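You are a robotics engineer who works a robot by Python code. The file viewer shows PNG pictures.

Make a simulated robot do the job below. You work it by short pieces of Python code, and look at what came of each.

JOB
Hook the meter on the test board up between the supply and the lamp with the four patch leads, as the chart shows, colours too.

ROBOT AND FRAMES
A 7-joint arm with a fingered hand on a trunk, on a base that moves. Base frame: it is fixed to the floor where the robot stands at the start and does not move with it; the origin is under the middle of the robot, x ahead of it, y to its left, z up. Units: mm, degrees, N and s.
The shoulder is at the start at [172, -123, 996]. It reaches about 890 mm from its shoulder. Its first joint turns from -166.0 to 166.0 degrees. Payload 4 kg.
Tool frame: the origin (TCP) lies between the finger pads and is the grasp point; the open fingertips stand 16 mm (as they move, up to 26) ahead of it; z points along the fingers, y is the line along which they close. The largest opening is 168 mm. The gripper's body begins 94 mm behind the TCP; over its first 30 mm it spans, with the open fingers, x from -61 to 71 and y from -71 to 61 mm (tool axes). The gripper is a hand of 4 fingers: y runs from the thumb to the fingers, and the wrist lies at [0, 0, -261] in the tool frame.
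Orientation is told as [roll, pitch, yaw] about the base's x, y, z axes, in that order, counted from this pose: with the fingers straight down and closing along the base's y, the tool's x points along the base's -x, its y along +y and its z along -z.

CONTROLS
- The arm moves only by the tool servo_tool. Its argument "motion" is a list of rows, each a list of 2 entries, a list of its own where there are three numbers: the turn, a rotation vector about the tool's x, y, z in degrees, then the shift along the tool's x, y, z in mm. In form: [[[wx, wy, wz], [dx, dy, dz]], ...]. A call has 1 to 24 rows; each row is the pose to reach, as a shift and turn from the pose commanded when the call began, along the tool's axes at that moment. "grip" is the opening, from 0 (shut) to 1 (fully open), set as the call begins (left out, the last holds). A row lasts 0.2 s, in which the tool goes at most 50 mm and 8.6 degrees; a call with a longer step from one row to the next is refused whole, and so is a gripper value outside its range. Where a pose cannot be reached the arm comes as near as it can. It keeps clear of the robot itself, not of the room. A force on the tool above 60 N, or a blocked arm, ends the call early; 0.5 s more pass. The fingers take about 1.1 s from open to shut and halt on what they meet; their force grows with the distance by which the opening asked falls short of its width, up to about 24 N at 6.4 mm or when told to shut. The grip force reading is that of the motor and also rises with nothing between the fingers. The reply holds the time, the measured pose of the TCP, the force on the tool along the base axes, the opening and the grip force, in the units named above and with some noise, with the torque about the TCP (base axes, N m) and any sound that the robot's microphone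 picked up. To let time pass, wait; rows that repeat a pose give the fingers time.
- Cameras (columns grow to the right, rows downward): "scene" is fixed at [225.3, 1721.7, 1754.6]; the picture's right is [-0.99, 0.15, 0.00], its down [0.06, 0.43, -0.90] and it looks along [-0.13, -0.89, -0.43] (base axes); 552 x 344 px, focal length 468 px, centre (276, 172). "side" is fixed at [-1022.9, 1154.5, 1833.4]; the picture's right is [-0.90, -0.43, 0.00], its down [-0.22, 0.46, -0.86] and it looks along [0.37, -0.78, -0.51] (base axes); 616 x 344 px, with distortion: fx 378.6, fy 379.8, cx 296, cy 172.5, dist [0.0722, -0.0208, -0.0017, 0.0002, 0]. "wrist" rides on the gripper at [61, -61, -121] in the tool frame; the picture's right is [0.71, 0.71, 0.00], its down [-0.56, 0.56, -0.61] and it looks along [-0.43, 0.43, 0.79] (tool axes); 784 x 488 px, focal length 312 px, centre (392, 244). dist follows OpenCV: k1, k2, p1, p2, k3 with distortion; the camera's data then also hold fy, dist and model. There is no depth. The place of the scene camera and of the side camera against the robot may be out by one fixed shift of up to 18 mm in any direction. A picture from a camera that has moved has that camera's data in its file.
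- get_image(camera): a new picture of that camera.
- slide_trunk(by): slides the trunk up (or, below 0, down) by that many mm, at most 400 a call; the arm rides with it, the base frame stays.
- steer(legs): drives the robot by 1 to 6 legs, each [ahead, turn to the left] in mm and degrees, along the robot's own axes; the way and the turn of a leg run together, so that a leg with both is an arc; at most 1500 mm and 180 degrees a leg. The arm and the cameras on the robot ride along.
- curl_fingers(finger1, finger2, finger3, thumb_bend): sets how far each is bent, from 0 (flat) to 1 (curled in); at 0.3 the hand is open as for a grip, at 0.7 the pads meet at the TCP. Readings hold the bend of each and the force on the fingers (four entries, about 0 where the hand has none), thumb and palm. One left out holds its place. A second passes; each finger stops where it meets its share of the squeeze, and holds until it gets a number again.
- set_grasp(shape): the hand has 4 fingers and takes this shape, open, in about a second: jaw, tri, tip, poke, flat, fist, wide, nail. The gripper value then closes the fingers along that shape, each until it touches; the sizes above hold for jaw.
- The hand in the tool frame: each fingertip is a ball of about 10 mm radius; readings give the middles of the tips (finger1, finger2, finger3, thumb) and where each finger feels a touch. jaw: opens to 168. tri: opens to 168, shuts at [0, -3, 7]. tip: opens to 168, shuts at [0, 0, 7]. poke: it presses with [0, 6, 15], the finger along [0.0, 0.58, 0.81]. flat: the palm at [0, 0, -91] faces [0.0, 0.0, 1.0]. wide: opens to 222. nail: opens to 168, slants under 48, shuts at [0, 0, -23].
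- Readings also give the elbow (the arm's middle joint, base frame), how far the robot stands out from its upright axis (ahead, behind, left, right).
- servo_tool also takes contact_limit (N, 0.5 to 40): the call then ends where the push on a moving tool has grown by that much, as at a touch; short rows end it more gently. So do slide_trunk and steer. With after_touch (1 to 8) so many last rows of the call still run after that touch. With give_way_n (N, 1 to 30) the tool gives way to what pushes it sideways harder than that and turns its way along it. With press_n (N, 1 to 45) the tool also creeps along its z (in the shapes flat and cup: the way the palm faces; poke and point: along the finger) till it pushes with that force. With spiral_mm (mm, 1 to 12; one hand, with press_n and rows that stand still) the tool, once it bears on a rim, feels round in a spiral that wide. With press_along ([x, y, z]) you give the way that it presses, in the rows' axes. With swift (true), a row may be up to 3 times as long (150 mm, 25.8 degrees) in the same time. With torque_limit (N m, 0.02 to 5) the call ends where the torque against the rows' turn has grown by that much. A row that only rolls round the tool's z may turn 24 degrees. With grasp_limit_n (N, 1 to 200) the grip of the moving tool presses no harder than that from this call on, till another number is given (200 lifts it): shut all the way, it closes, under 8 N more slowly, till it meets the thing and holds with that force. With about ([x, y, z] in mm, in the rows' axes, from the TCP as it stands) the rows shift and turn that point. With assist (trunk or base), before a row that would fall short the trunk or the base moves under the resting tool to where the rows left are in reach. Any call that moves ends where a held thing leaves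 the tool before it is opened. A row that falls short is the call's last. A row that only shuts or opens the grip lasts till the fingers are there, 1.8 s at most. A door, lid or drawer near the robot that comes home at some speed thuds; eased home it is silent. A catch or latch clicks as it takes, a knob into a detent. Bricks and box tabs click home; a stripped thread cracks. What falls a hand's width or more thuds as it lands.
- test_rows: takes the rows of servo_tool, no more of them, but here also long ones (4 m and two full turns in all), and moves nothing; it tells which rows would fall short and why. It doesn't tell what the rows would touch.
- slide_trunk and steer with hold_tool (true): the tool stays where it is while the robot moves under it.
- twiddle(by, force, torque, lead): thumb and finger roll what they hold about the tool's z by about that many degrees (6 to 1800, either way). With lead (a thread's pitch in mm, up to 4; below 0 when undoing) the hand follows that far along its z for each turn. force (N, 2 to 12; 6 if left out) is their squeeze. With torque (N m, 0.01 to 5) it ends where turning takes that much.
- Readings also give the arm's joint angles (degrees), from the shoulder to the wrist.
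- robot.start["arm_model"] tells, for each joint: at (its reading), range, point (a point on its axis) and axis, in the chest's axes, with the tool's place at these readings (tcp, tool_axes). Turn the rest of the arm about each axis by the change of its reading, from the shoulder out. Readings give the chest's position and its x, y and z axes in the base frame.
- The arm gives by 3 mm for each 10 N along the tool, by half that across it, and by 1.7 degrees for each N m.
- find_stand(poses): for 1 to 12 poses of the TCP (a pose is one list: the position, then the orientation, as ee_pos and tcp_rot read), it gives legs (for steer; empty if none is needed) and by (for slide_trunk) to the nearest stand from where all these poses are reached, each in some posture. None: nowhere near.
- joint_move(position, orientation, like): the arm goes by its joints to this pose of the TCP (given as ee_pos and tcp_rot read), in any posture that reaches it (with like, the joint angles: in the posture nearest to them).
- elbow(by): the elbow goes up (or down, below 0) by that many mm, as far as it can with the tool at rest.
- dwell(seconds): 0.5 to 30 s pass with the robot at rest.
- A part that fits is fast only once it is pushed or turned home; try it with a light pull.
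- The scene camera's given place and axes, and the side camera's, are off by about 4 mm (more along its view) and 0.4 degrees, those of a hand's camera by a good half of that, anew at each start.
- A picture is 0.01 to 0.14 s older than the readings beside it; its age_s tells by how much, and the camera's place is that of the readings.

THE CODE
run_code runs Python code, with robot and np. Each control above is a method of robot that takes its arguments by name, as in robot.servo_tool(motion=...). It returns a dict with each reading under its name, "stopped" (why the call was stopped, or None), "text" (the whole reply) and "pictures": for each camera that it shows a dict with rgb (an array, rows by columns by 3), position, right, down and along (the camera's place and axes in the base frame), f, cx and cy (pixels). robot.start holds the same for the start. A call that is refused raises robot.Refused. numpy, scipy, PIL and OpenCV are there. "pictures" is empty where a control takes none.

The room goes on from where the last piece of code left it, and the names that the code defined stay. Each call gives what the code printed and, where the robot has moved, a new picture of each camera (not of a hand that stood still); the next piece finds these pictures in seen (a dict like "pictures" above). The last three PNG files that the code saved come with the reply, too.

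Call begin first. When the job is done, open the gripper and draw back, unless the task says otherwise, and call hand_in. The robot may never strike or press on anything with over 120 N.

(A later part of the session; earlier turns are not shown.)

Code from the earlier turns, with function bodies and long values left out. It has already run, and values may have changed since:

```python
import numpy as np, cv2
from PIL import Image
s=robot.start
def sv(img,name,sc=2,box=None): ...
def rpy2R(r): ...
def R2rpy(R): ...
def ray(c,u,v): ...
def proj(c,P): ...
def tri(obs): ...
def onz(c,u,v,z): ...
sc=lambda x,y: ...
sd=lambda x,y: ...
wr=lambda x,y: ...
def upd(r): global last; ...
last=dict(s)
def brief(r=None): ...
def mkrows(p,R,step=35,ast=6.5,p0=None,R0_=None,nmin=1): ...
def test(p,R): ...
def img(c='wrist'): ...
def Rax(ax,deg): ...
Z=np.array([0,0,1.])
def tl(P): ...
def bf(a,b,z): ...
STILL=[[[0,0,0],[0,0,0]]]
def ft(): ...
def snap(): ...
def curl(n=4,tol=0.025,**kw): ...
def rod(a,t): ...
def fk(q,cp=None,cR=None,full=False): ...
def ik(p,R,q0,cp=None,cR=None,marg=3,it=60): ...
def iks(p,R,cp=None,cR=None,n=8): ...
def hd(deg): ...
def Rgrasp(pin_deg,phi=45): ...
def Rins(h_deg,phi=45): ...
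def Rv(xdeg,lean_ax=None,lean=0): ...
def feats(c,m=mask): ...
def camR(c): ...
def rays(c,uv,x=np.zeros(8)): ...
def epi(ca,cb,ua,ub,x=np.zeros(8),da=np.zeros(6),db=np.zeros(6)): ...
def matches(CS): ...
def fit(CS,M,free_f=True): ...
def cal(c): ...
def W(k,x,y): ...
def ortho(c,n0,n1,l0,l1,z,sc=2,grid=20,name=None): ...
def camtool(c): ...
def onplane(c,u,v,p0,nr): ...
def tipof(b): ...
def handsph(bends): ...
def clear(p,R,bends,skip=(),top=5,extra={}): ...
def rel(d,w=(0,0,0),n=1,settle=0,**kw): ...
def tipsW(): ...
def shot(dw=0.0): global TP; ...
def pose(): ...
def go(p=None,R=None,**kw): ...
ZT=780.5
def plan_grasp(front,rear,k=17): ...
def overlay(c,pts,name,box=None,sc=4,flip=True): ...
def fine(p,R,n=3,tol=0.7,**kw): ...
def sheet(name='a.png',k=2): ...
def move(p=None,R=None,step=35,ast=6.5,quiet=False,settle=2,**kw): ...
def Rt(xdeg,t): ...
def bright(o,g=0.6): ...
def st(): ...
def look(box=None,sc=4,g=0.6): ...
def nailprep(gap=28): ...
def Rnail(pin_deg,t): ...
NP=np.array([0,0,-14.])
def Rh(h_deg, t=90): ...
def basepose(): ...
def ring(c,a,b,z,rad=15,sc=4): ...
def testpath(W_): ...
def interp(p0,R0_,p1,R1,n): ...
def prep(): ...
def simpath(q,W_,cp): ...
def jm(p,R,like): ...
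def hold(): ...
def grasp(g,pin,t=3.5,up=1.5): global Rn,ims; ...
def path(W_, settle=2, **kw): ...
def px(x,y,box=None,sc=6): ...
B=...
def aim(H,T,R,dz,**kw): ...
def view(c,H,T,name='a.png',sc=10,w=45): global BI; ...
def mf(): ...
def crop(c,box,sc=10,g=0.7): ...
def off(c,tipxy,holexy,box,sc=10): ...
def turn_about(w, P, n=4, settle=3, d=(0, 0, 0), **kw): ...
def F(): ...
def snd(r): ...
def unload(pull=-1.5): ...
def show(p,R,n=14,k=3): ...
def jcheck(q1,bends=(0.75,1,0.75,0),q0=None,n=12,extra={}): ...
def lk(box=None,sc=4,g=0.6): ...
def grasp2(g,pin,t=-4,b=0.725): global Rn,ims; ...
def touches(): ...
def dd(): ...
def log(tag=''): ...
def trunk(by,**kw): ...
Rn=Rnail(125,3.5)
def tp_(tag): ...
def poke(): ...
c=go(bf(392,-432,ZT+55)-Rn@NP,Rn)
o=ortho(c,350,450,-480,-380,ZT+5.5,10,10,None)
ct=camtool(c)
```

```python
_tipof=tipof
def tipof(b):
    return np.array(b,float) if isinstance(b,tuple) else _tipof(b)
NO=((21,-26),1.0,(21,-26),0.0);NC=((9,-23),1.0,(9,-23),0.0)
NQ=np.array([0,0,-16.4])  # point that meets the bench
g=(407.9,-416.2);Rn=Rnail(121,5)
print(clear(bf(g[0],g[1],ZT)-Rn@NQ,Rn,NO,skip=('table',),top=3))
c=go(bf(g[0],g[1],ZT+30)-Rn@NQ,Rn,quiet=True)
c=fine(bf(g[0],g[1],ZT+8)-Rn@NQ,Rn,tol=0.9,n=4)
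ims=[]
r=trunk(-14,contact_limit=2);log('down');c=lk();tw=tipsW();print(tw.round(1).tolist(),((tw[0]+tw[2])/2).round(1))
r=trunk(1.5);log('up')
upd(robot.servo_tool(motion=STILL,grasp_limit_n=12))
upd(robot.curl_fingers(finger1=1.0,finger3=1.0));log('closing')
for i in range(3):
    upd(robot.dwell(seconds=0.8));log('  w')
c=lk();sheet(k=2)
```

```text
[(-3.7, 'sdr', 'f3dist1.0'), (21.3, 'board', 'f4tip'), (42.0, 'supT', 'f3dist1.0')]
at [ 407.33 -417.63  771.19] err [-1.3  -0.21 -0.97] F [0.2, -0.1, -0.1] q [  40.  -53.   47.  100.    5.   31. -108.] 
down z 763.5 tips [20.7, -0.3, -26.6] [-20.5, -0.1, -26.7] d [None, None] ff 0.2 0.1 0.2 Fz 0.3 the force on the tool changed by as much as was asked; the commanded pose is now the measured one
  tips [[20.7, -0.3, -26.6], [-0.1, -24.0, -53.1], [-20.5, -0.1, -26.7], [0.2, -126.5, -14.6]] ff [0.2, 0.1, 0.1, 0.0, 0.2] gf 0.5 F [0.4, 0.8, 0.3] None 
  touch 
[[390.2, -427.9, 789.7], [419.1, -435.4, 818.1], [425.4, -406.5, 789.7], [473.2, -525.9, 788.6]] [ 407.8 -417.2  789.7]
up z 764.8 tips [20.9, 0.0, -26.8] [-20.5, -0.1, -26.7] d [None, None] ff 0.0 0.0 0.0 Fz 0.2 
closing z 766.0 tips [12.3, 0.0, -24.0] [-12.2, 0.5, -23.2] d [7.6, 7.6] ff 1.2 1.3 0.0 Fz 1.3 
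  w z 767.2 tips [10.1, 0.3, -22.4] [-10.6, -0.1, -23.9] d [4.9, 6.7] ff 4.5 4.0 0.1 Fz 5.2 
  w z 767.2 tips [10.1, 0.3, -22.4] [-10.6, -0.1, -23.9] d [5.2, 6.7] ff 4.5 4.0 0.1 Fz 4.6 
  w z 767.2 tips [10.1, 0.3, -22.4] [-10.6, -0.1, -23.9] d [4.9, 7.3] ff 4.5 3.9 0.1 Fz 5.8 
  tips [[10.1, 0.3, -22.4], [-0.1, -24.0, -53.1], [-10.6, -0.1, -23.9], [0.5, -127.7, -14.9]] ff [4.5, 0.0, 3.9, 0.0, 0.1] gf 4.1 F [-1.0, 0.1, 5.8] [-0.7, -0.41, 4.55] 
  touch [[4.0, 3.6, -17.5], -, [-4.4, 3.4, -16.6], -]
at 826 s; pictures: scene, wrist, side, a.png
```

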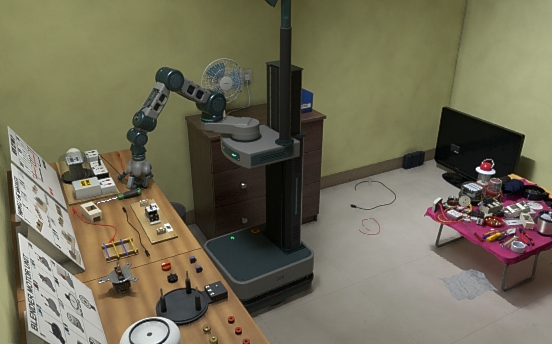

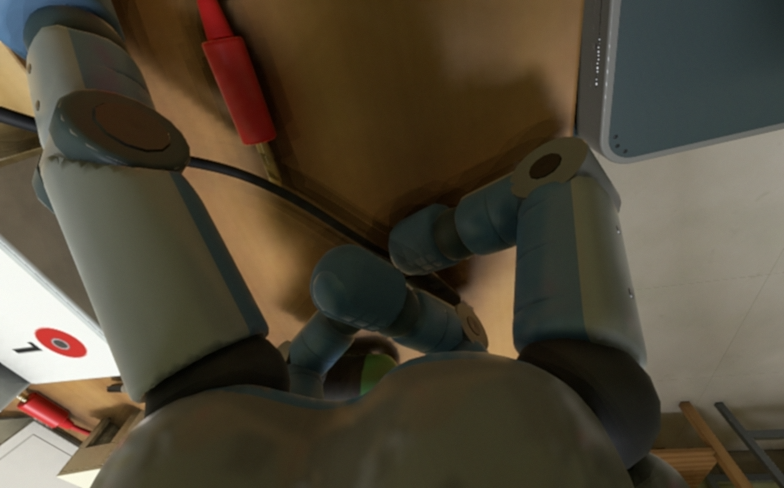

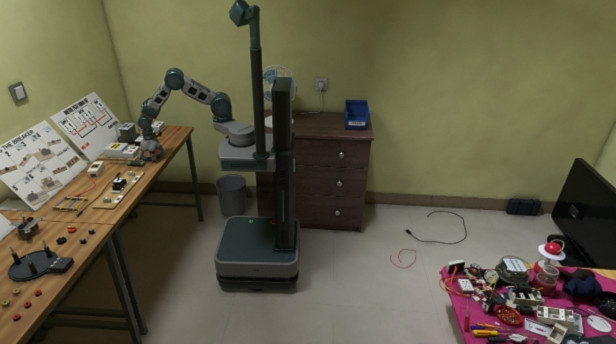

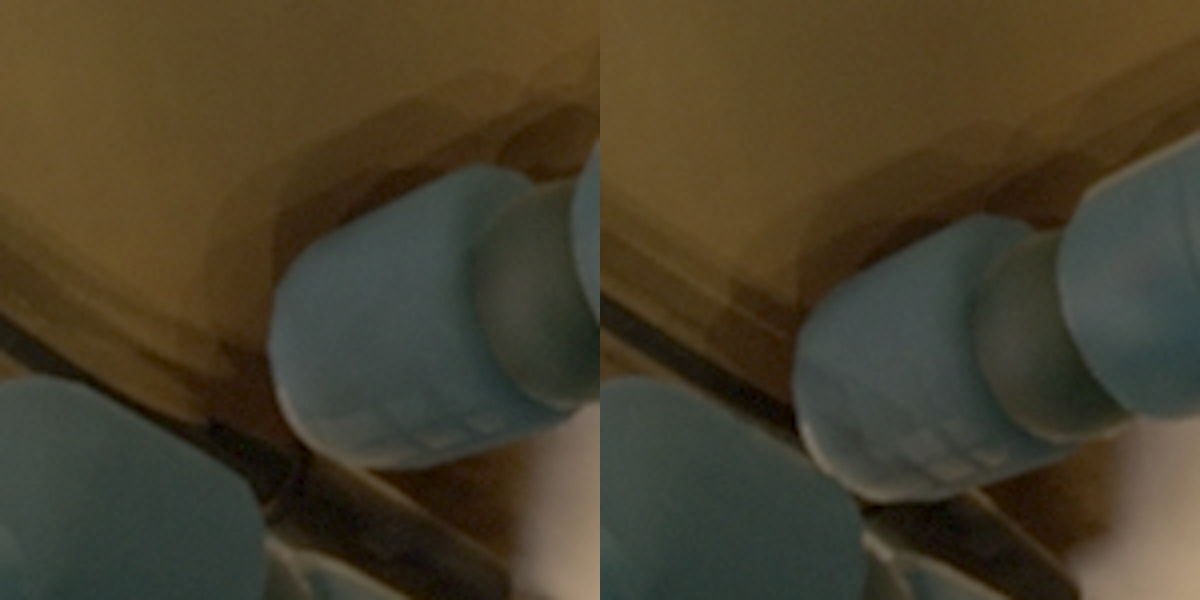

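```python
ims=[]
for i in range(12):
    trunk(1.0);log(i)
    if hold()<0.5 or last['stopped']:break
c=lk((350,190,510,350),5);print(last['trunk travel left (down, up)']);sheet(k=1)
```

```text
0 z 767.4 tips [10.1, 0.3, -22.4] [-10.6, -0.1, -23.9] d [5.5, 5.9] ff 3.9 3.4 0.0 Fz 2.9 
1 z 769.4 tips [10.4, 1.2, -21.7] [-10.0, 0.2, -22.2] d [5.4, 5.8] ff 2.9 2.7 0.0 Fz 2.9 
2 z 768.7 tips [10.1, -0.5, -21.5] [-10.2, 0.1, -20.9] d [5.9, 4.1] ff 4.2 3.1 0.1 Fz 2.1 
3 z 769.0 tips [10.1, -0.5, -21.5] [-10.2, 0.1, -20.9] d [4.1, 3.2] ff 3.4 2.6 0.1 Fz 0.9 
4 z 770.3 tips [10.1, -0.5, -21.5] [-10.2, 0.1, -20.9] d [4.5, 4.1] ff 2.4 2.1 0.0 Fz -0.5 
5 z 771.5 tips [8.8, -0.1, -19.7] [-10.7, 0.2, -20.0] d [4.1, 3.8] ff 2.7 2.4 0.0 Fz 0.8 
6 z 771.8 tips [8.8, -0.1, -19.7] [-10.7, 0.2, -20.0] d [3.8, 3.7] ff 2.3 2.3 0.0 Fz 0.0 
7 z 772.7 tips [8.8, -0.1, -19.7] [-10.7, 0.2, -20.0] d [3.7, 3.7] ff 2.3 2.1 0.0 Fz 0.3 
8 z 773.7 tips [8.8, -0.1, -19.7] [-10.7, 0.2, -20.0] d [3.5, 3.4] ff 2.1 2.0 0.0 Fz 0.1 
9 z 773.6 tips [8.8, -0.1, -19.7] [-10.7, 0.2, -20.0] d [4.1, 4.0] ff 2.2 2.1 0.1 Fz -0.7 
10 z 773.6 tips [8.8, -0.1, -19.7] [-10.7, 0.2, -20.0] d [4.0, 3.9] ff 2.1 2.0 0.0 Fz 1.1 
11 z 773.6 tips [8.8, -0.1, -19.7] [-10.7, 0.2, -20.0] d [3.9, 4.1] ff 2.0 2.0 0.0 Fz 0.1 
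  tips [[8.8, -0.1, -19.7], [-0.1, -24.0, -53.1], [-10.7, 0.2, -20.0], [0.5, -127.7, -14.9]] ff [2.0, 0.0, 2.0, 0.0, 0.0] gf 2.1 F [-0.2, 0.1, 0.1] None 
  touch [[2.9, 0.4, -15.8], -, [-3.2, 1.0, -15.9], -]
[-590.0, 0.0]
at 832 s; pictures: scene, wrist, side, a.png
```

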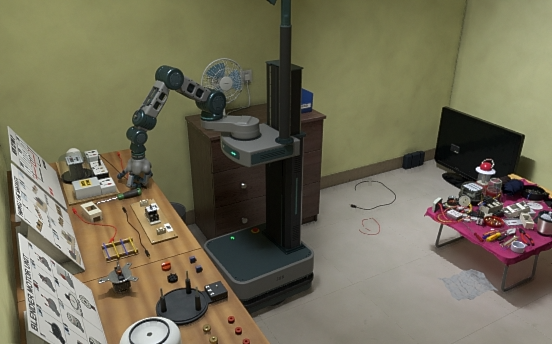

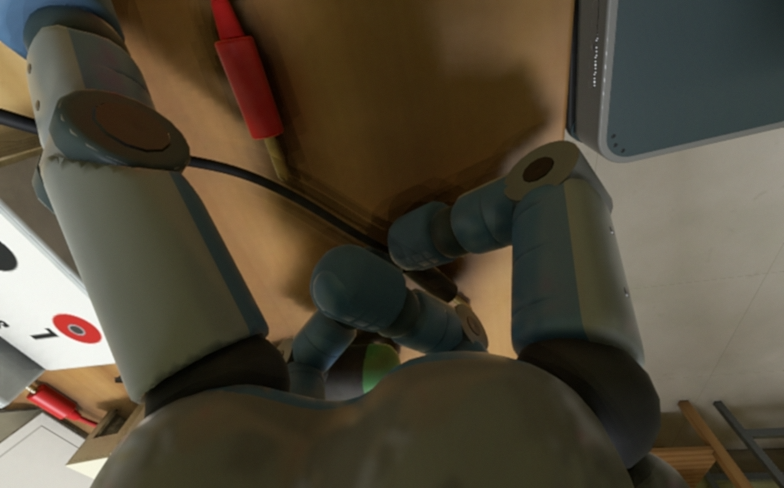

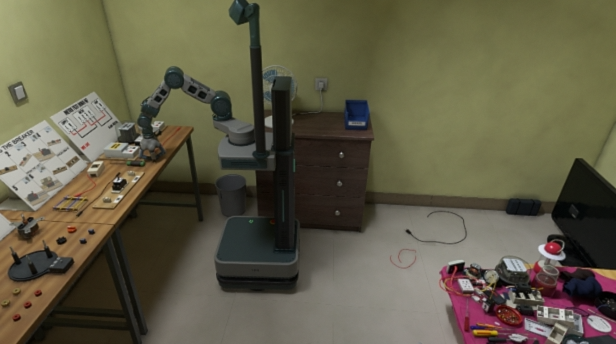

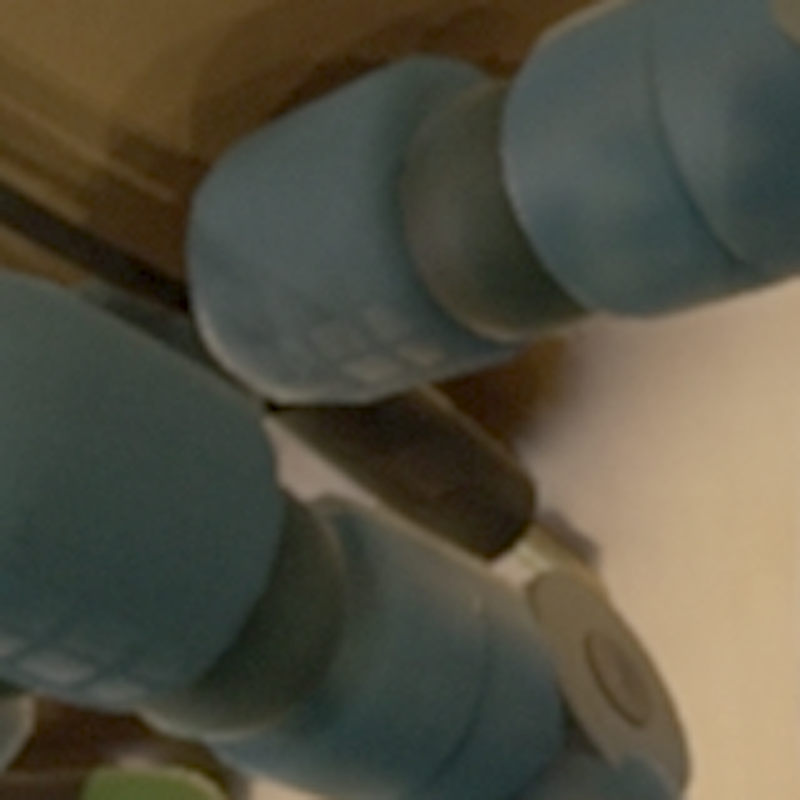

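```python
ims=[];BG=(350,190,510,350)
for dz in (5,8,10):
    rel(dz*Z,n=4,settle=3);log(dz);c=lk(BG,4)
    if hold()<0.5:break
upd(robot.dwell(seconds=3));log('wait');c=lk(BG,4)
sheet(k=2)
```

```text
5 z 779.2 tips [8.8, -0.1, -19.7] [-9.5, -0.1, -20.3] d [4.8, 4.7] ff 1.8 1.8 0.1 Fz -0.5 
  tips [[8.8, -0.1, -19.7], [-0.1, -24.0, -53.1], [-9.5, -0.1, -20.3], [0.5, -127.7, -14.9]] ff [1.8, 0.1, 1.8, 0.0, 0.1] gf 1.4 F [-0.3, 0.4, -0.5] [-0.2, -0.11, 0.01] 
  touch [[0.9, 0.1, -14.9], -, [-2.0, 0.1, -15.6], -]
8 z 789.2 tips [8.8, -0.1, -19.7] [-9.5, -0.1, -20.3] d [3.9, 4.2] ff 1.5 1.4 0.1 Fz 0.6 
  tips [[8.8, -0.1, -19.7], [-0.1, -24.0, -53.1], [-9.5, -0.1, -20.3], [0.5, -127.7, -14.9]] ff [1.5, 0.1, 1.4, 0.0, 0.1] gf 1.1 F [0.7, 0.5, 0.6] [0.03, -0.18, 0.09] 
  touch [[1.8, 0.0, -15.8], -, [-2.8, -0.5, -16.1], -]
10 z 798.0 tips [9.0, -0.1, -18.6] [-9.4, -0.5, -19.0] d [4.9, 3.5] ff 1.5 1.5 0.0 Fz -0.4 
  tips [[9.0, -0.1, -18.6], [-0.1, -24.0, -53.1], [-9.4, -0.5, -19.0], [0.5, -127.7, -14.9]] ff [1.5, 0.1, 1.5, 0.1, 0.0] gf 1.7 F [0.3, -0.4, -0.4] [0.34, 0.29, -0.02] 
  touch [[2.2, -1.2, -13.7], -, [-2.3, -0.6, -15.5], -]
wait z 798.0 tips [9.0, -0.1, -18.6] [-9.4, -0.5, -19.0] d [5.3, 4.6] ff 1.5 1.5 0.1 Fz 0.2 
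  tips [[9.0, -0.1, -18.6], [-0.1, -24.0, -53.1], [-9.4, -0.5, -19.0], [0.5, -127.7, -14.9]] ff [1.5, 0.0, 1.5, 0.1, 0.1] gf 1.0 F [0.1, -0.3, 0.2] [0.02, 0.04, 0.1] 
  touch [[2.0, -0.7, -13.3], -, [-1.9, -0.8, -14.4], -]
at 840 s; pictures: scene, wrist, side, a.png
```

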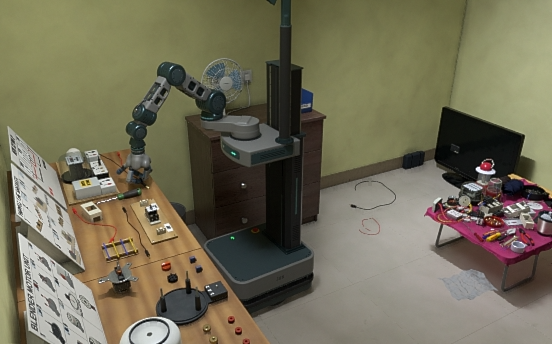

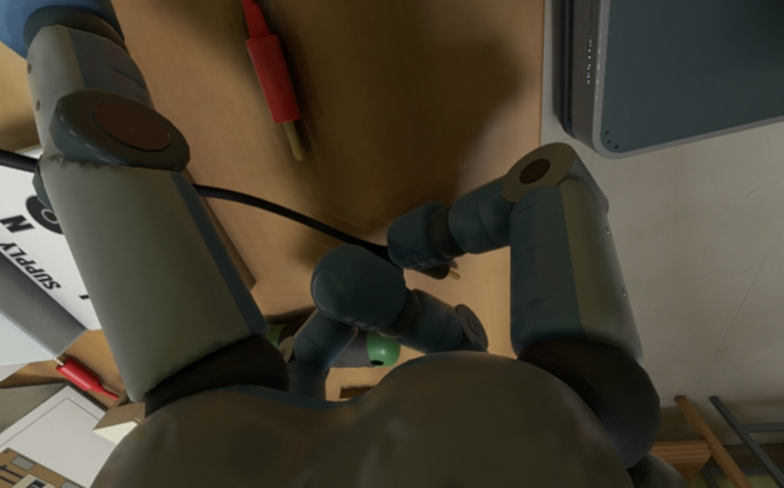

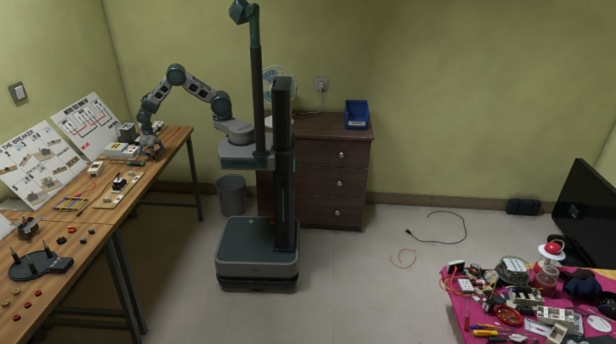

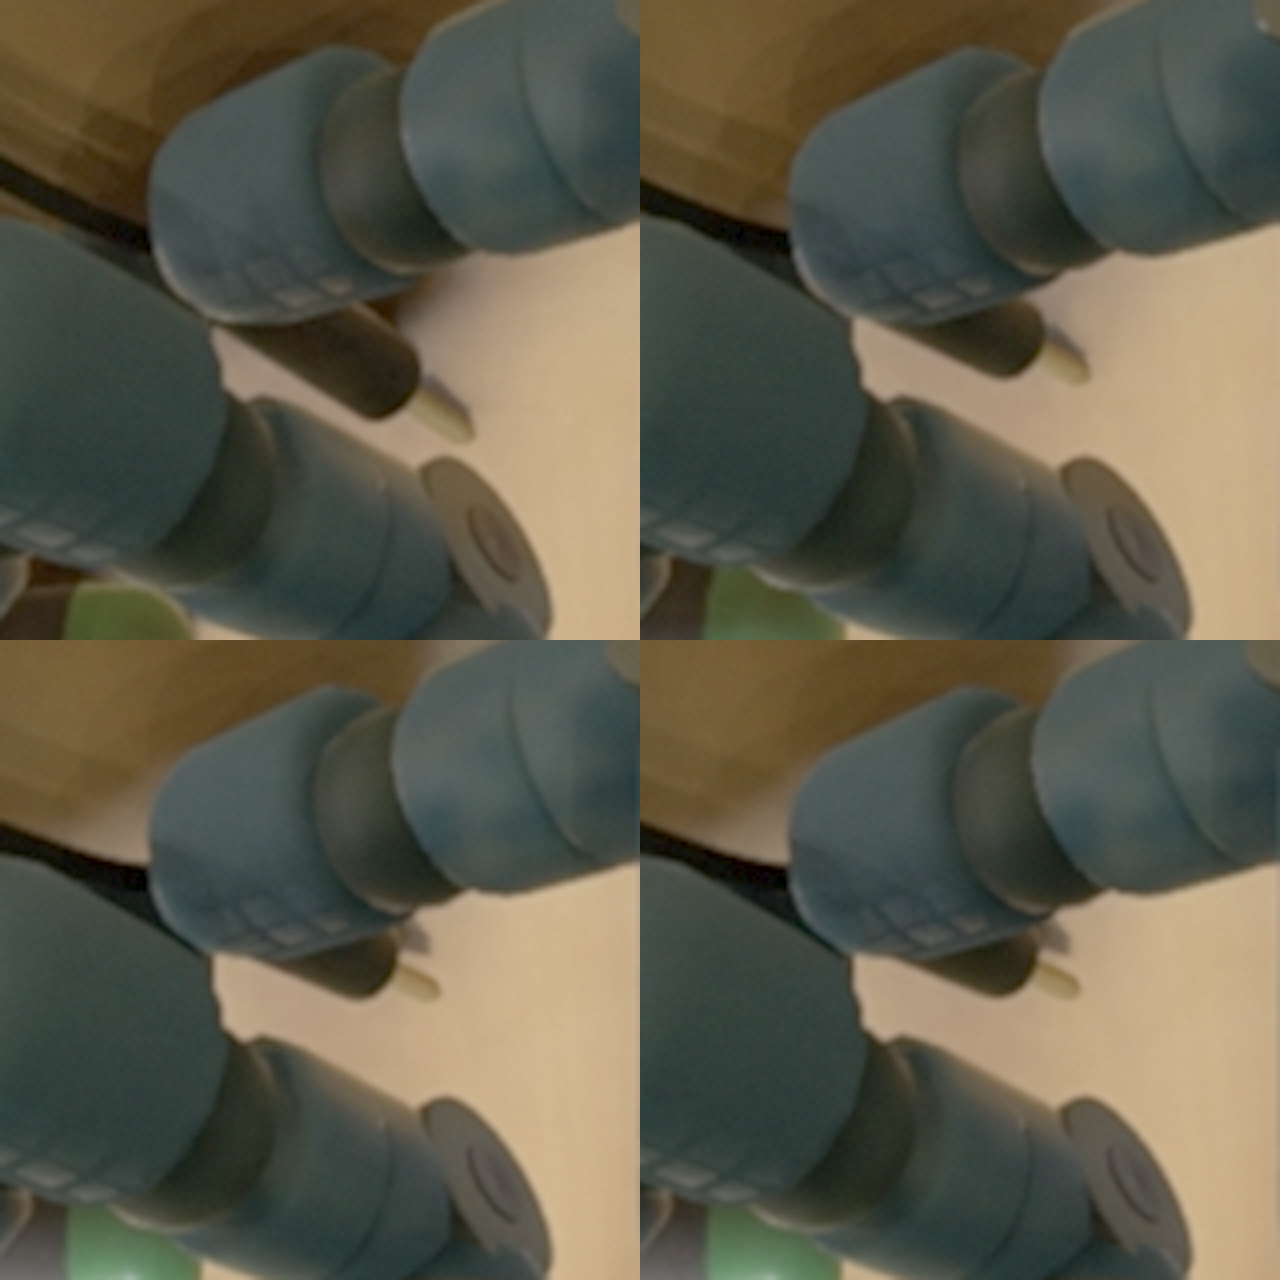

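```python
ct=camtool(c)
for x0 in (-2,0,2):
    a=onplane(ct,*px(1078-640,993-640,BG,4),[x0,0,0],[1,0,0]);b=onplane(ct,*px(1025-640,972-640,BG,4),[x0,0,0],[1,0,0])
    print(a.round(1),b.round(1),np.linalg.norm(a-b).round(1),np.linalg.norm(a-[0,-0.5,-13]).round(1),np.degrees(np.arctan2(a[2]+13,a[1]+.5)).round(1),tl(c['tp']+c['tR']@a).round(1))
```

```text
[-2.  54.9  8.8] [-2.  41.3  3.1] 14.7 59.5 21.5 [ 383.2 -370.1  784.3]
[ 0.  51.1  4.6] [ 0.  38.  -0.9] 14.2 54.5 18.9 [ 383.2 -374.   788.8]
[ 2.  47.3  0.4] [ 2.  34.6 -4.9] 13.8 49.7 15.7 [ 383.3 -378.   793.4]
at 840 s; pictures: none, as the robot has not moved
```

```python
p1,R1=pose()
pa=bf(415,-425,830)
W_=[(pa,R1)]+interp(pa,R1,bf(450,-460,870),Rh(0,72),9)
print(testpath(W_+[(bf(550,-469,890),Rh(0,72)),(bf(550,-469,860),Rh(0,72))]))
cl=min((clear(p,R,NC,top=1)[0],i) for i,(p,R) in enumerate(W_));print(cl)
ims=[]
if cl[0][0]>8:
  for seg in (W_[:1],W_[1:4],W_[4:7],W_[7:]):
    c=path(seg,step=4);log();c=lk(BG,4)
    if hold()<0.5:break
  sheet(k=2)
```

```text
every row is in reach
((43.5, 'metT', 'f4tip'), 0)
at [ 415.13 -424.56  829.87] err [ 0.13  0.44 -0.13] 0.1 q [  42.  -55.   39.  100.    6.   39. -110.] hold 1.4 chest 1103.4
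 z 830.2 tips [9.0, -0.1, -18.6] [-9.4, -0.5, -19.0] d [5.0, 4.9] ff 1.5 1.4 0.1 Fz 0.5 
  tips [[9.0, -0.1, -18.6], [-0.1, -24.0, -53.1], [-9.4, -0.5, -19.0], [0.5, -127.7, -14.9]] ff [1.5, 0.0, 1.4, 0.1, 0.1] gf 1.4 F [0.1, 0.4, 0.5] [0.22, -0.49, 0.41] 
  touch [[1.7, -1.4, -13.6], -, [-1.6, -0.8, -14.1], -]
at [ 425.74 -437.63  841.28] err [-0.93 -0.96 -2.06] 0.2 q [  47.  -71.   33.  118.   21.   10. -119.] hold 1.2 chest 1103.4
 z 842.9 tips [9.0, -0.1, -18.6] [-9.4, -0.5, -19.0] d [4.5, 5.1] ff 1.5 1.2 0.1 Fz -1.1 
  tips [[9.0, -0.1, -18.6], [-0.1, -24.0, -53.1], [-9.4, -0.5, -19.0], [0.1, -125.3, -15.1]] ff [1.5, 0.0, 1.2, 0.0, 0.1] gf 1.6 F [-0.2, -1.5, -1.1] [0.47, -0.67, -0.56] 
  touch [[1.8, -0.9, -14.1], -, [-1.9, -1.0, -13.9], -]
at [ 438.94 -453.85  854.15] err [ 0.6  -5.52 -2.52] 3.6 q [  52.  -82.   38.  130.   34.  -23. -119.] hold 3.5 chest 1102.4
 z 854.2 tips [7.9, 0.1, -18.4] [-8.3, -0.3, -17.9] d [9.4, 8.8] ff 3.6 3.5 0.0 Fz -8.3 
  tips [[7.9, 0.1, -18.4], [-0.1, -24.0, -53.1], [-8.3, -0.3, -17.9], [-0.1, -120.0, -9.3]] ff [3.6, 0.1, 3.5, 0.0, 0.0] gf 3.2 F [9.6, -11.2, -8.3] [9.52, -10.84, -8.0] 
  touch [[3.2, 4.3, -9.0], -, [-3.5, 3.8, -9.1], -]
STOP stopped in row 6: the held thing left the tool; the commanded pose is now the measured one llow a turn about the tool's z of: [320.0, -100.0]
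trunk travel left (down, up): [-587.0, 3.0]
robot x, y, heading: [-27.8, -440.9, 23.3]
stands out: [676.0, 255.0, 267.0, 267.0]
chest position: [-24.8, -439.8, 1092.5]
chest axes: [[0.9167, 0.3995, -0.0002], [-0.3995, 0.9167, -0.0001], [0.0001, 0.0001, 1.0]]
stopped in row 6: the held thing left the tool; the commanded pose is now the measured one
at [ 443.95 -445.7   869.69] err [-6.05 14.3  -0.31] 10.5 q [  55.  -92.   49.  134.   57.  -42. -108.] hold 0.0 chest 1092.5
 z 869.4 tips [7.8, 0.1, -18.7] [-6.4, 0.1, -19.0] d [None, None] ff 0.1 0.0 0.1 Fz -0.1 stopped in row 6: the held thing left the tool; the commanded pose is now the measured one
  tips [[7.8, 0.1, -18.7], [-0.4, -22.9, -52.0], [-6.4, 0.1, -19.0], [-1.1, -125.8, -15.3]] ff [0.1, 0.1, 0.0, 0.0, 0.1] gf 0.2 F [0.0, -0.2, -0.1] None 
  touch
at 848 s; pictures: scene, wrist, side, a.png
```

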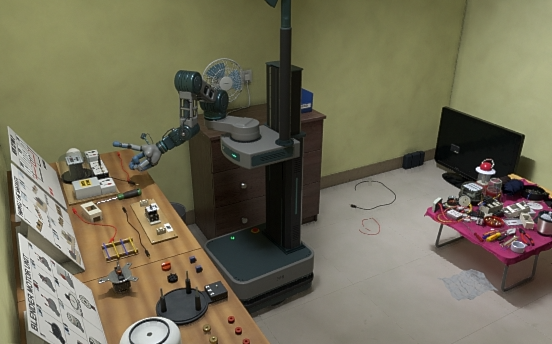

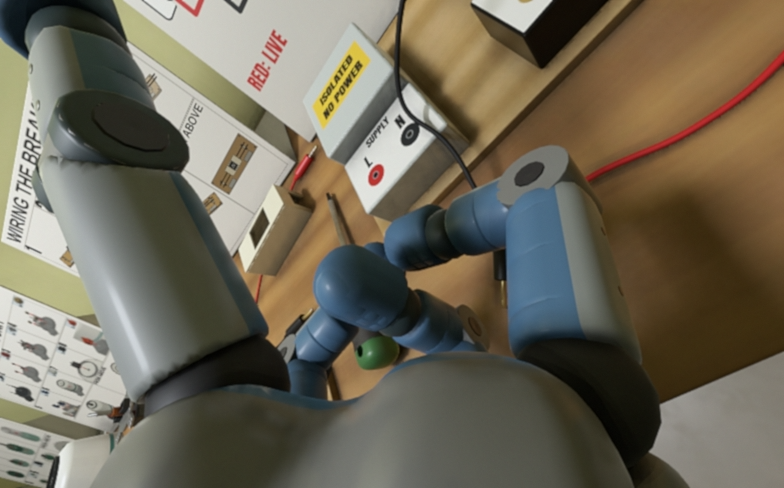

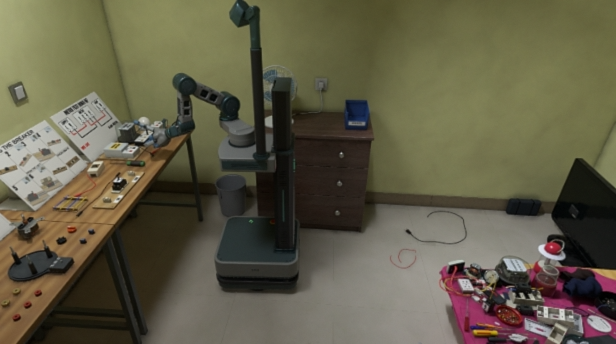

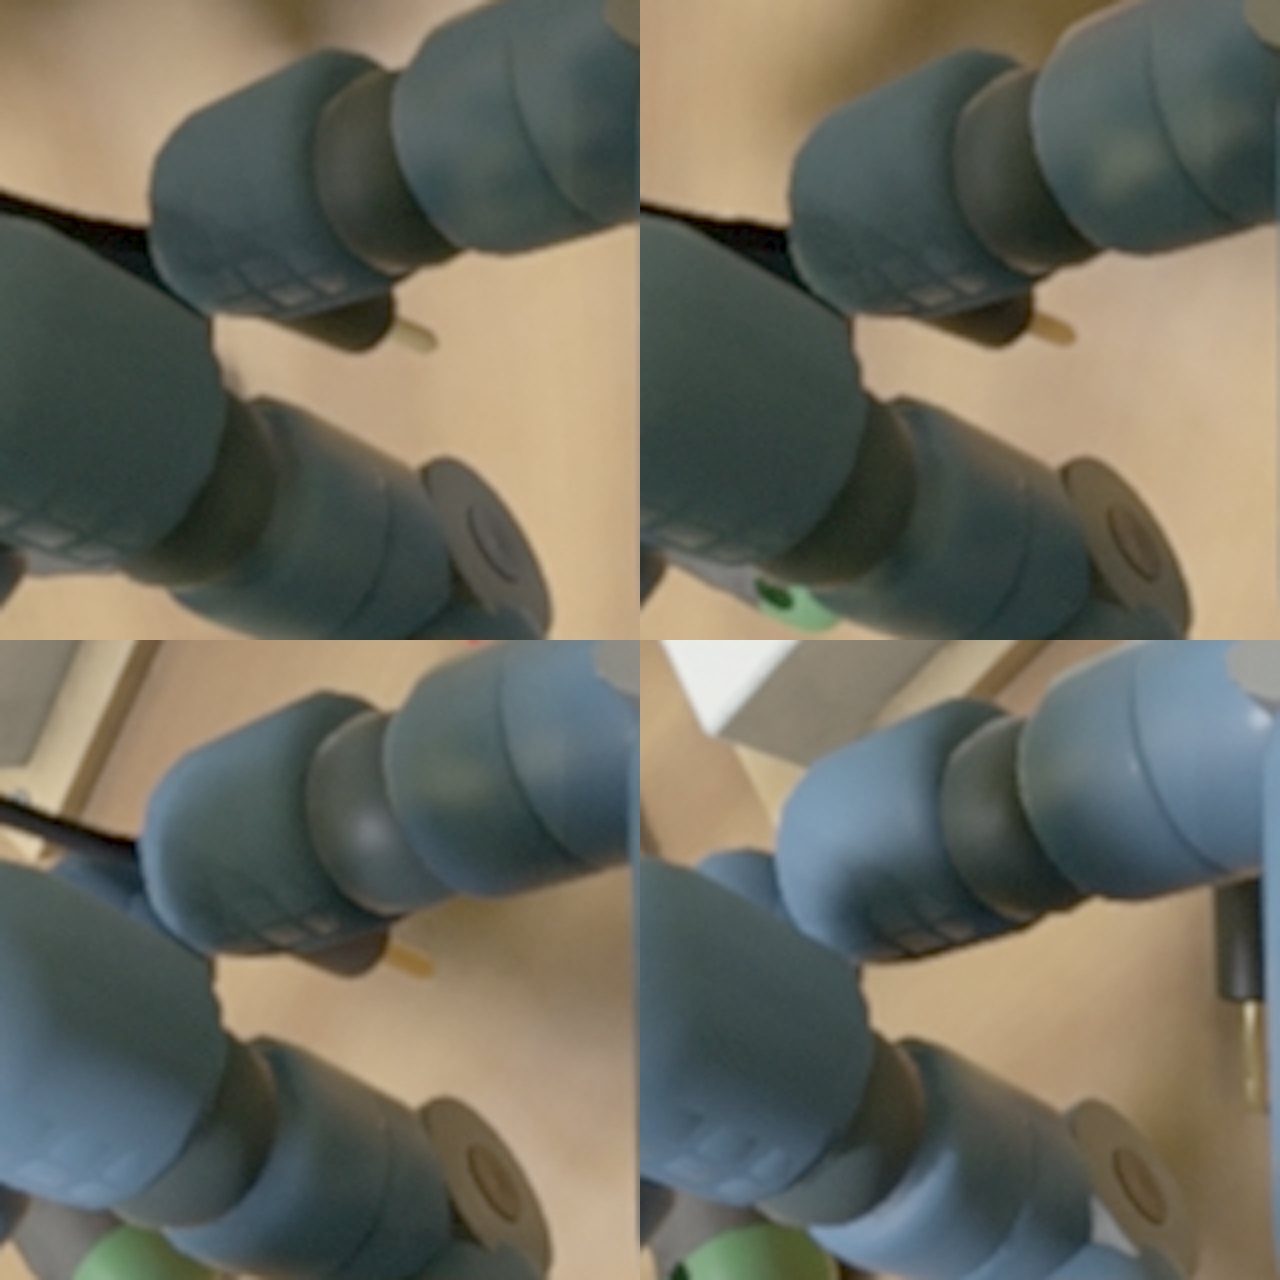

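```python
print(tipsW().round(), last['text'][:200])
s=img('scene')['pictures']['scene']['rgb'];d_=img('side')['pictures']['side']['rgb']
A=cv2.resize(np.ascontiguousarray(s[115:215,55:185]),None,fx=7,fy=7,interpolation=cv2.INTER_CUBIC)
B=cv2.resize(np.ascontiguousarray(d_[90:190,90:220]),None,fx=7,fy=7,interpolation=cv2.INTER_CUBIC)
Image.fromarray(np.hstack([A,B])).save('a.png')
sv(bright(c['rgb'],0.75),'b.png',2)
```

```text
[[ 426. -452.  877.]
 [ 407. -444.  913.]
 [ 428. -438.  878.]
 [ 484. -455.  989.]] clock: 847.4
ee_pos: [573.6, -253.7, 869.4]
tcp_rot: [-64.1, -3.0, 104.7]
wrist_force: [0.0, -0.2, -0.1]
ft_torque: [0.0, -0.04, 0.01]
finger_gap: 111.2
gripper_force: 0.2
shape: fingers
bend: [0.77, 
Traceback (most recent call last):
  File "code110", line 2, in <module>
    s=img('scene')['pictures']['scene']['rgb'];d_=img('side')['pictures']['side']['rgb']
      ~~~~~~~~~~~~^^^^^^^^^^^^
KeyError: 'pictures'
at 848 s; pictures: none, as the robot has not moved
```

```python
s=seen['scene']['rgb'];d_=seen['side']['rgb']
A=cv2.resize(np.ascontiguousarray(s[115:215,55:185]),None,fx=7,fy=7,interpolation=cv2.INTER_CUBIC)
B=cv2.resize(np.ascontiguousarray(d_[90:190,90:220]),None,fx=7,fy=7,interpolation=cv2.INTER_CUBIC)
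Image.fromarray(np.hstack([A,B])).save('a.png')
sv(bright(c['rgb'],0.75),'b.png',2)
```

```text
at 848 s; pictures: a.png, b.png
```

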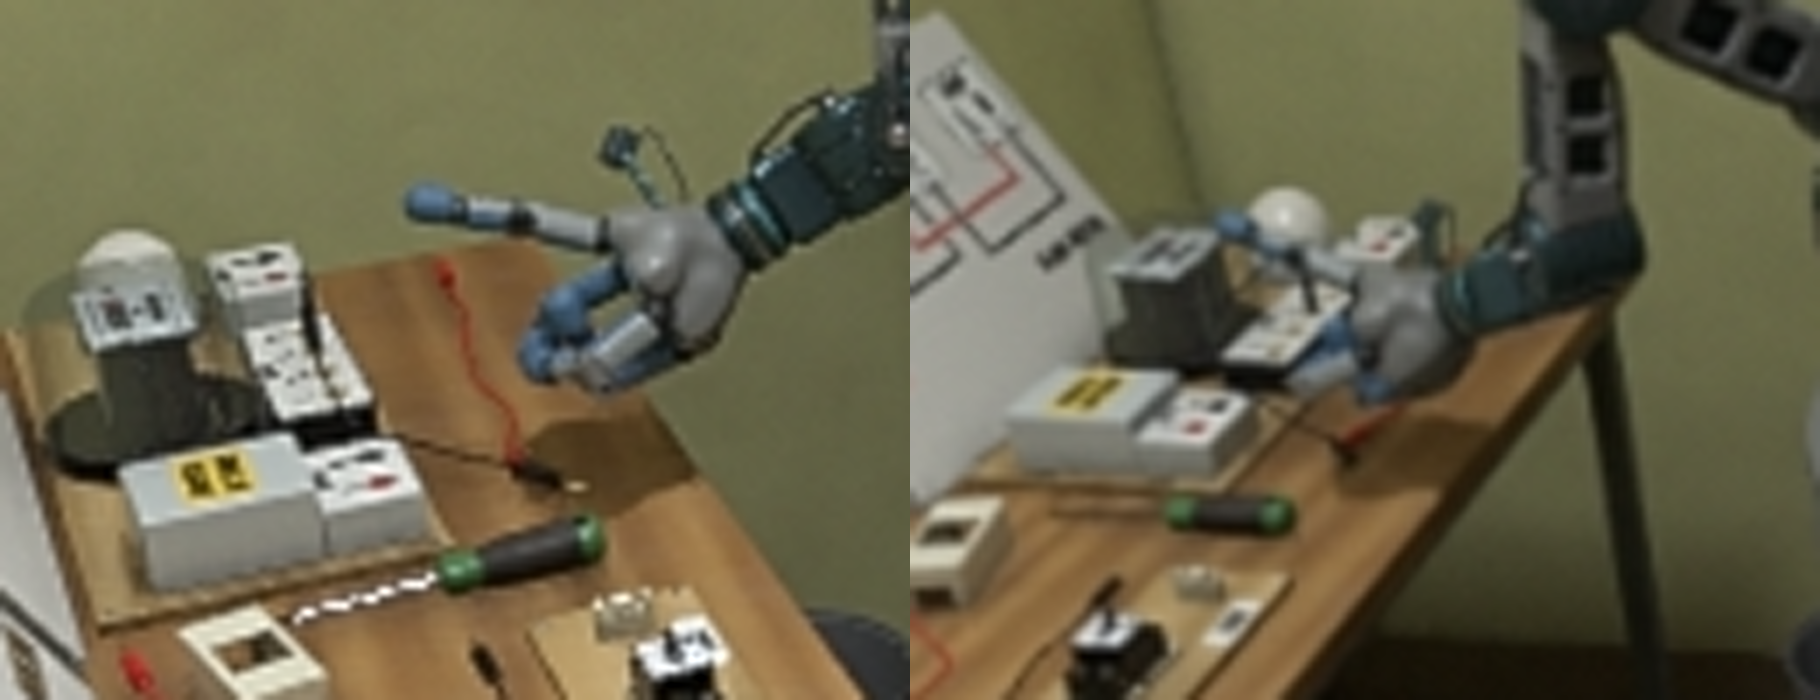

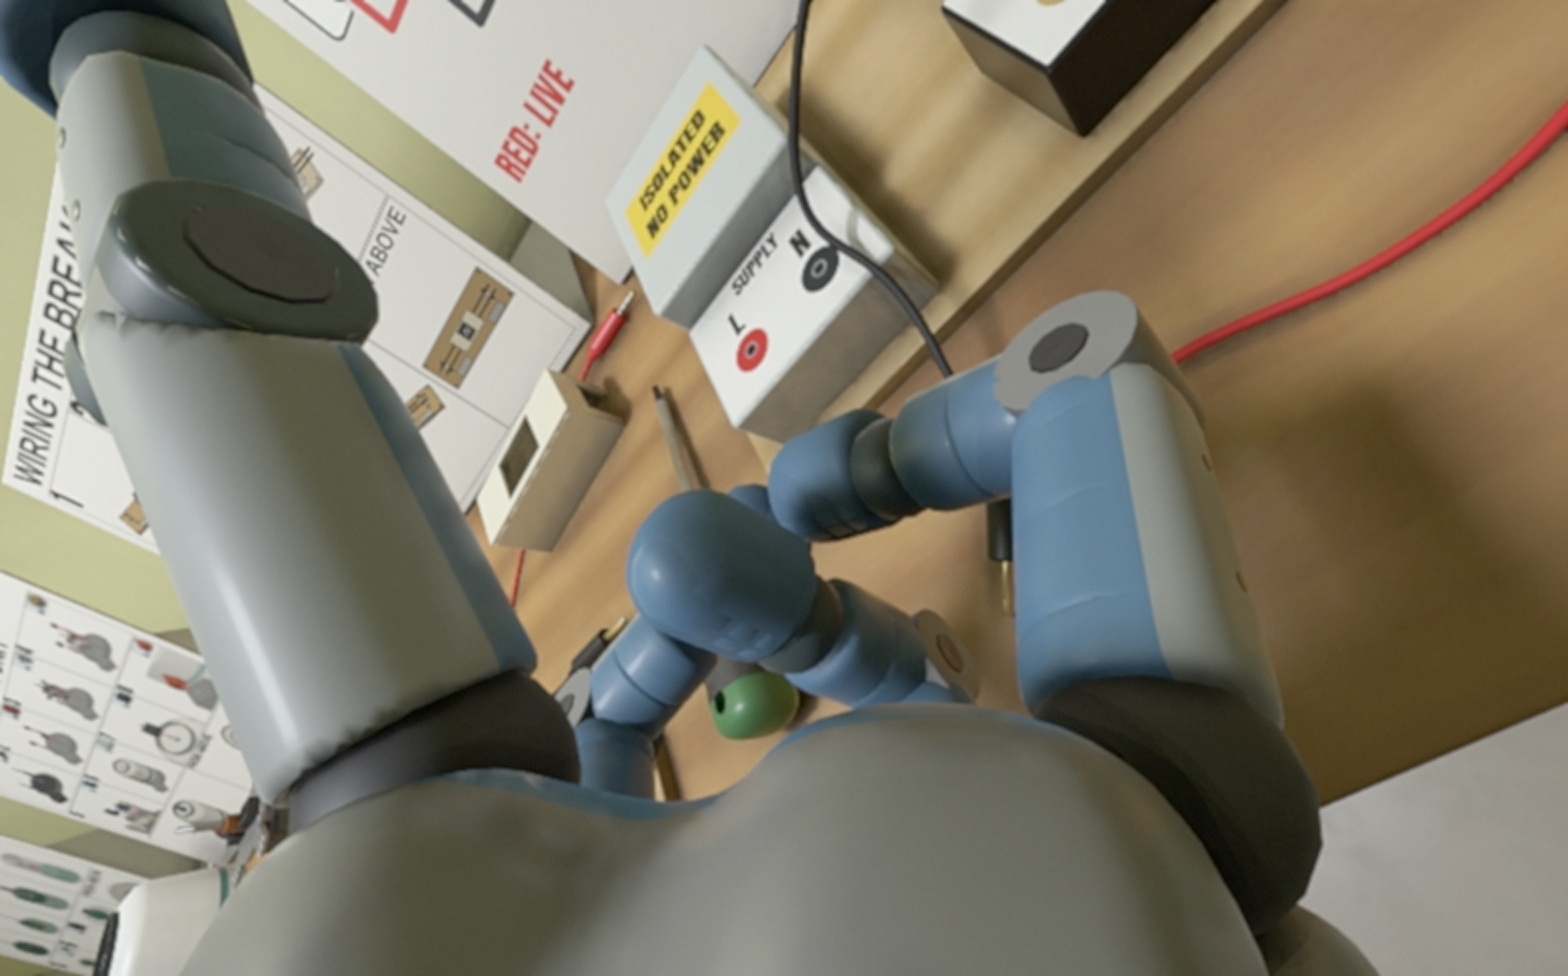

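```python
p1,R1=pose()
upd(robot.servo_tool(motion=STILL,grasp_limit_n=200))
Rn=Rnail(140,5)
c=path([(p1+50*Z,R1)]+interp(p1+50*Z,R1,bf(430,-470,920),Rn,5))
prep()
c=shot();cA=c
o=ortho(c,350,600,-700,-380,ZT+5.5,4,20,None);Image.fromarray(bright(o,0.7)).save('a.png')
```

```text
at [ 427.35 -468.97  919.69] err [-2.65  1.03 -0.31] 0.4 q [  42.  -48.   27.   97.    7.   53. -137.] hold 0.1 chest 1091.1
fingers gap 112.8 bend [0.73, 1.0, 0.73, 0.03] tips [[21.4, 0.2, -26.3], [-0.2, -24.2, -51.5], [-21.1, -0.3, -25.5], [0.6, -125.2, -14.9]] gf 0.1 [0.0, 0.0, 0.1, 0.0, 0.0, 0.0]
at 863 s; pictures: scene, wrist, side, a.png
```

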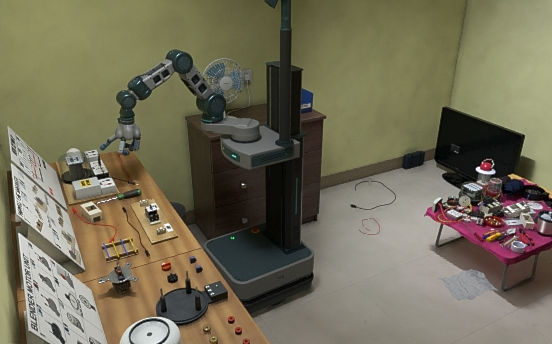

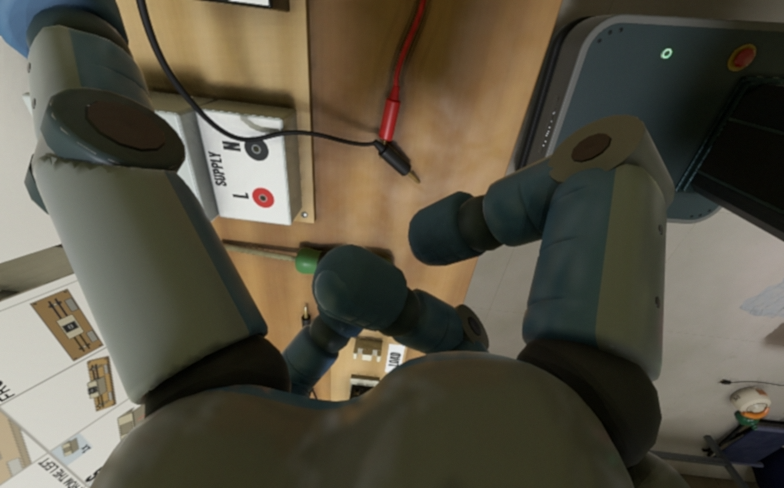

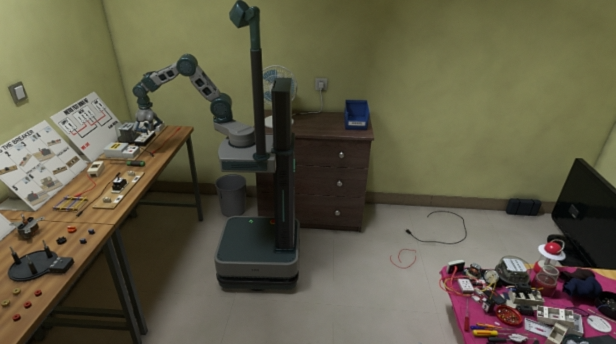

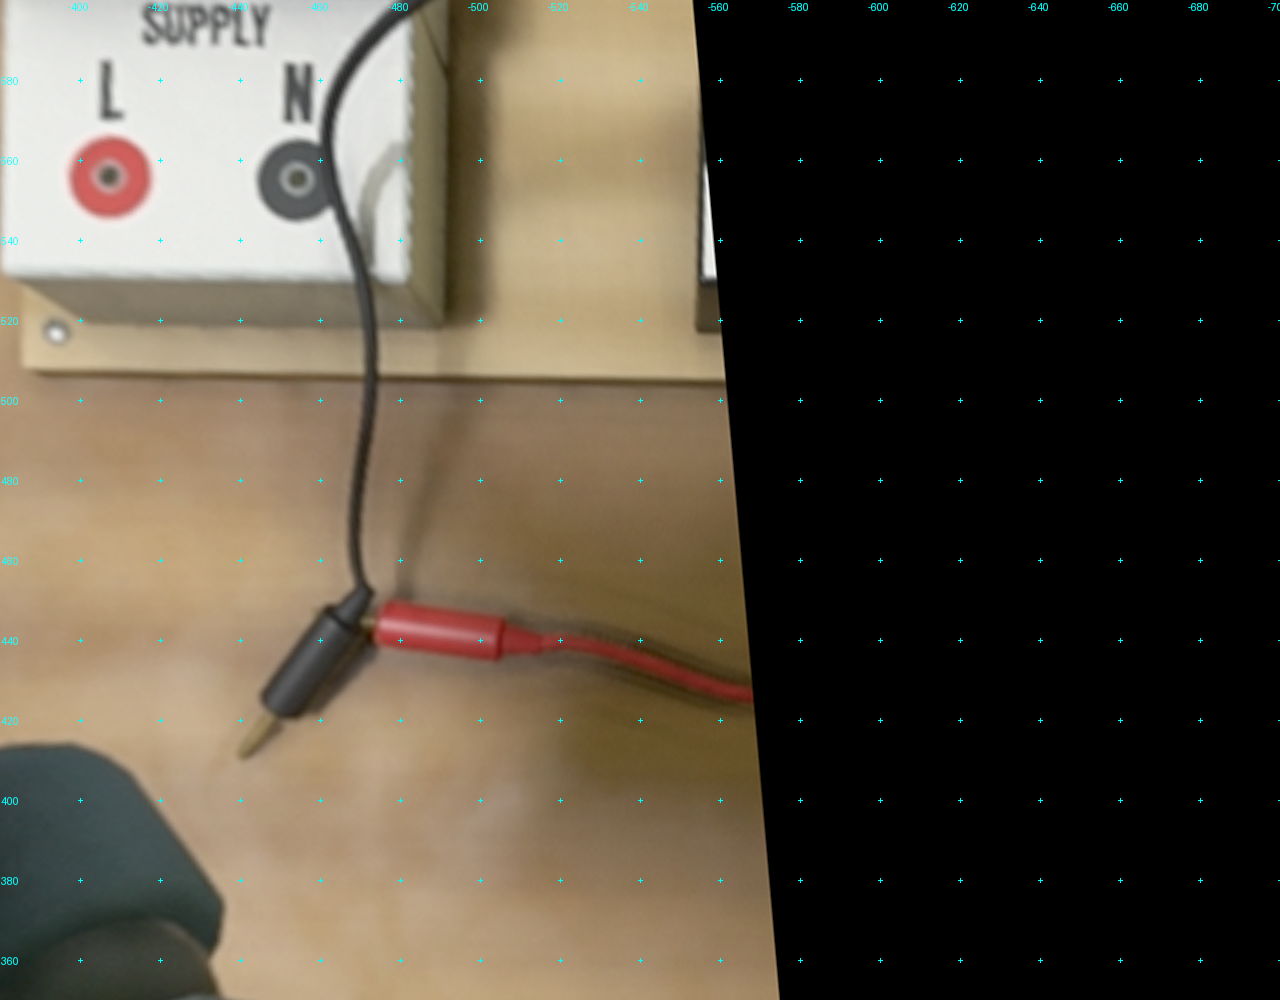

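```python
Rn=Rnail(143,9)
pt=bf(434,-458,ZT+62)-Rn@NQ
print(clear(pt,Rn,NO,top=3),clear(bf(434,-458,ZT)-Rn@NQ,Rn,NO,top=4,skip=('table',)))
c=go(pt,Rn);cB=c
o1=ortho(cA,400,480,-500,-420,ZT+10,10,10,None);o2=ortho(cB,400,480,-500,-420,ZT+10,10,10,None)
Image.fromarray(bright(np.hstack([o1,o2]),0.7)).save('a.png')
```

```text
[(32.5, 'metT', 'f4tip'), (43.2, 'supT', 'f4tip'), (43.8, 'sup', 'f4tip')] [(-2.0, 'board', 'f4tip'), (9.9, 'supT', 'f4dist0.8'), (14.0, 'metT', 'f4tip'), (15.8, 'sdr', 'f3dist1.0')]
at [ 436.6  -459.23  824.54] err [ 0.55  0.31 -1.77] 0.3 F [-0.4, -0.6, 0.0] q [  44.  -54.   39.  100.    8.   35. -136.]
at 864 s; pictures: scene, wrist, side, a.png
```

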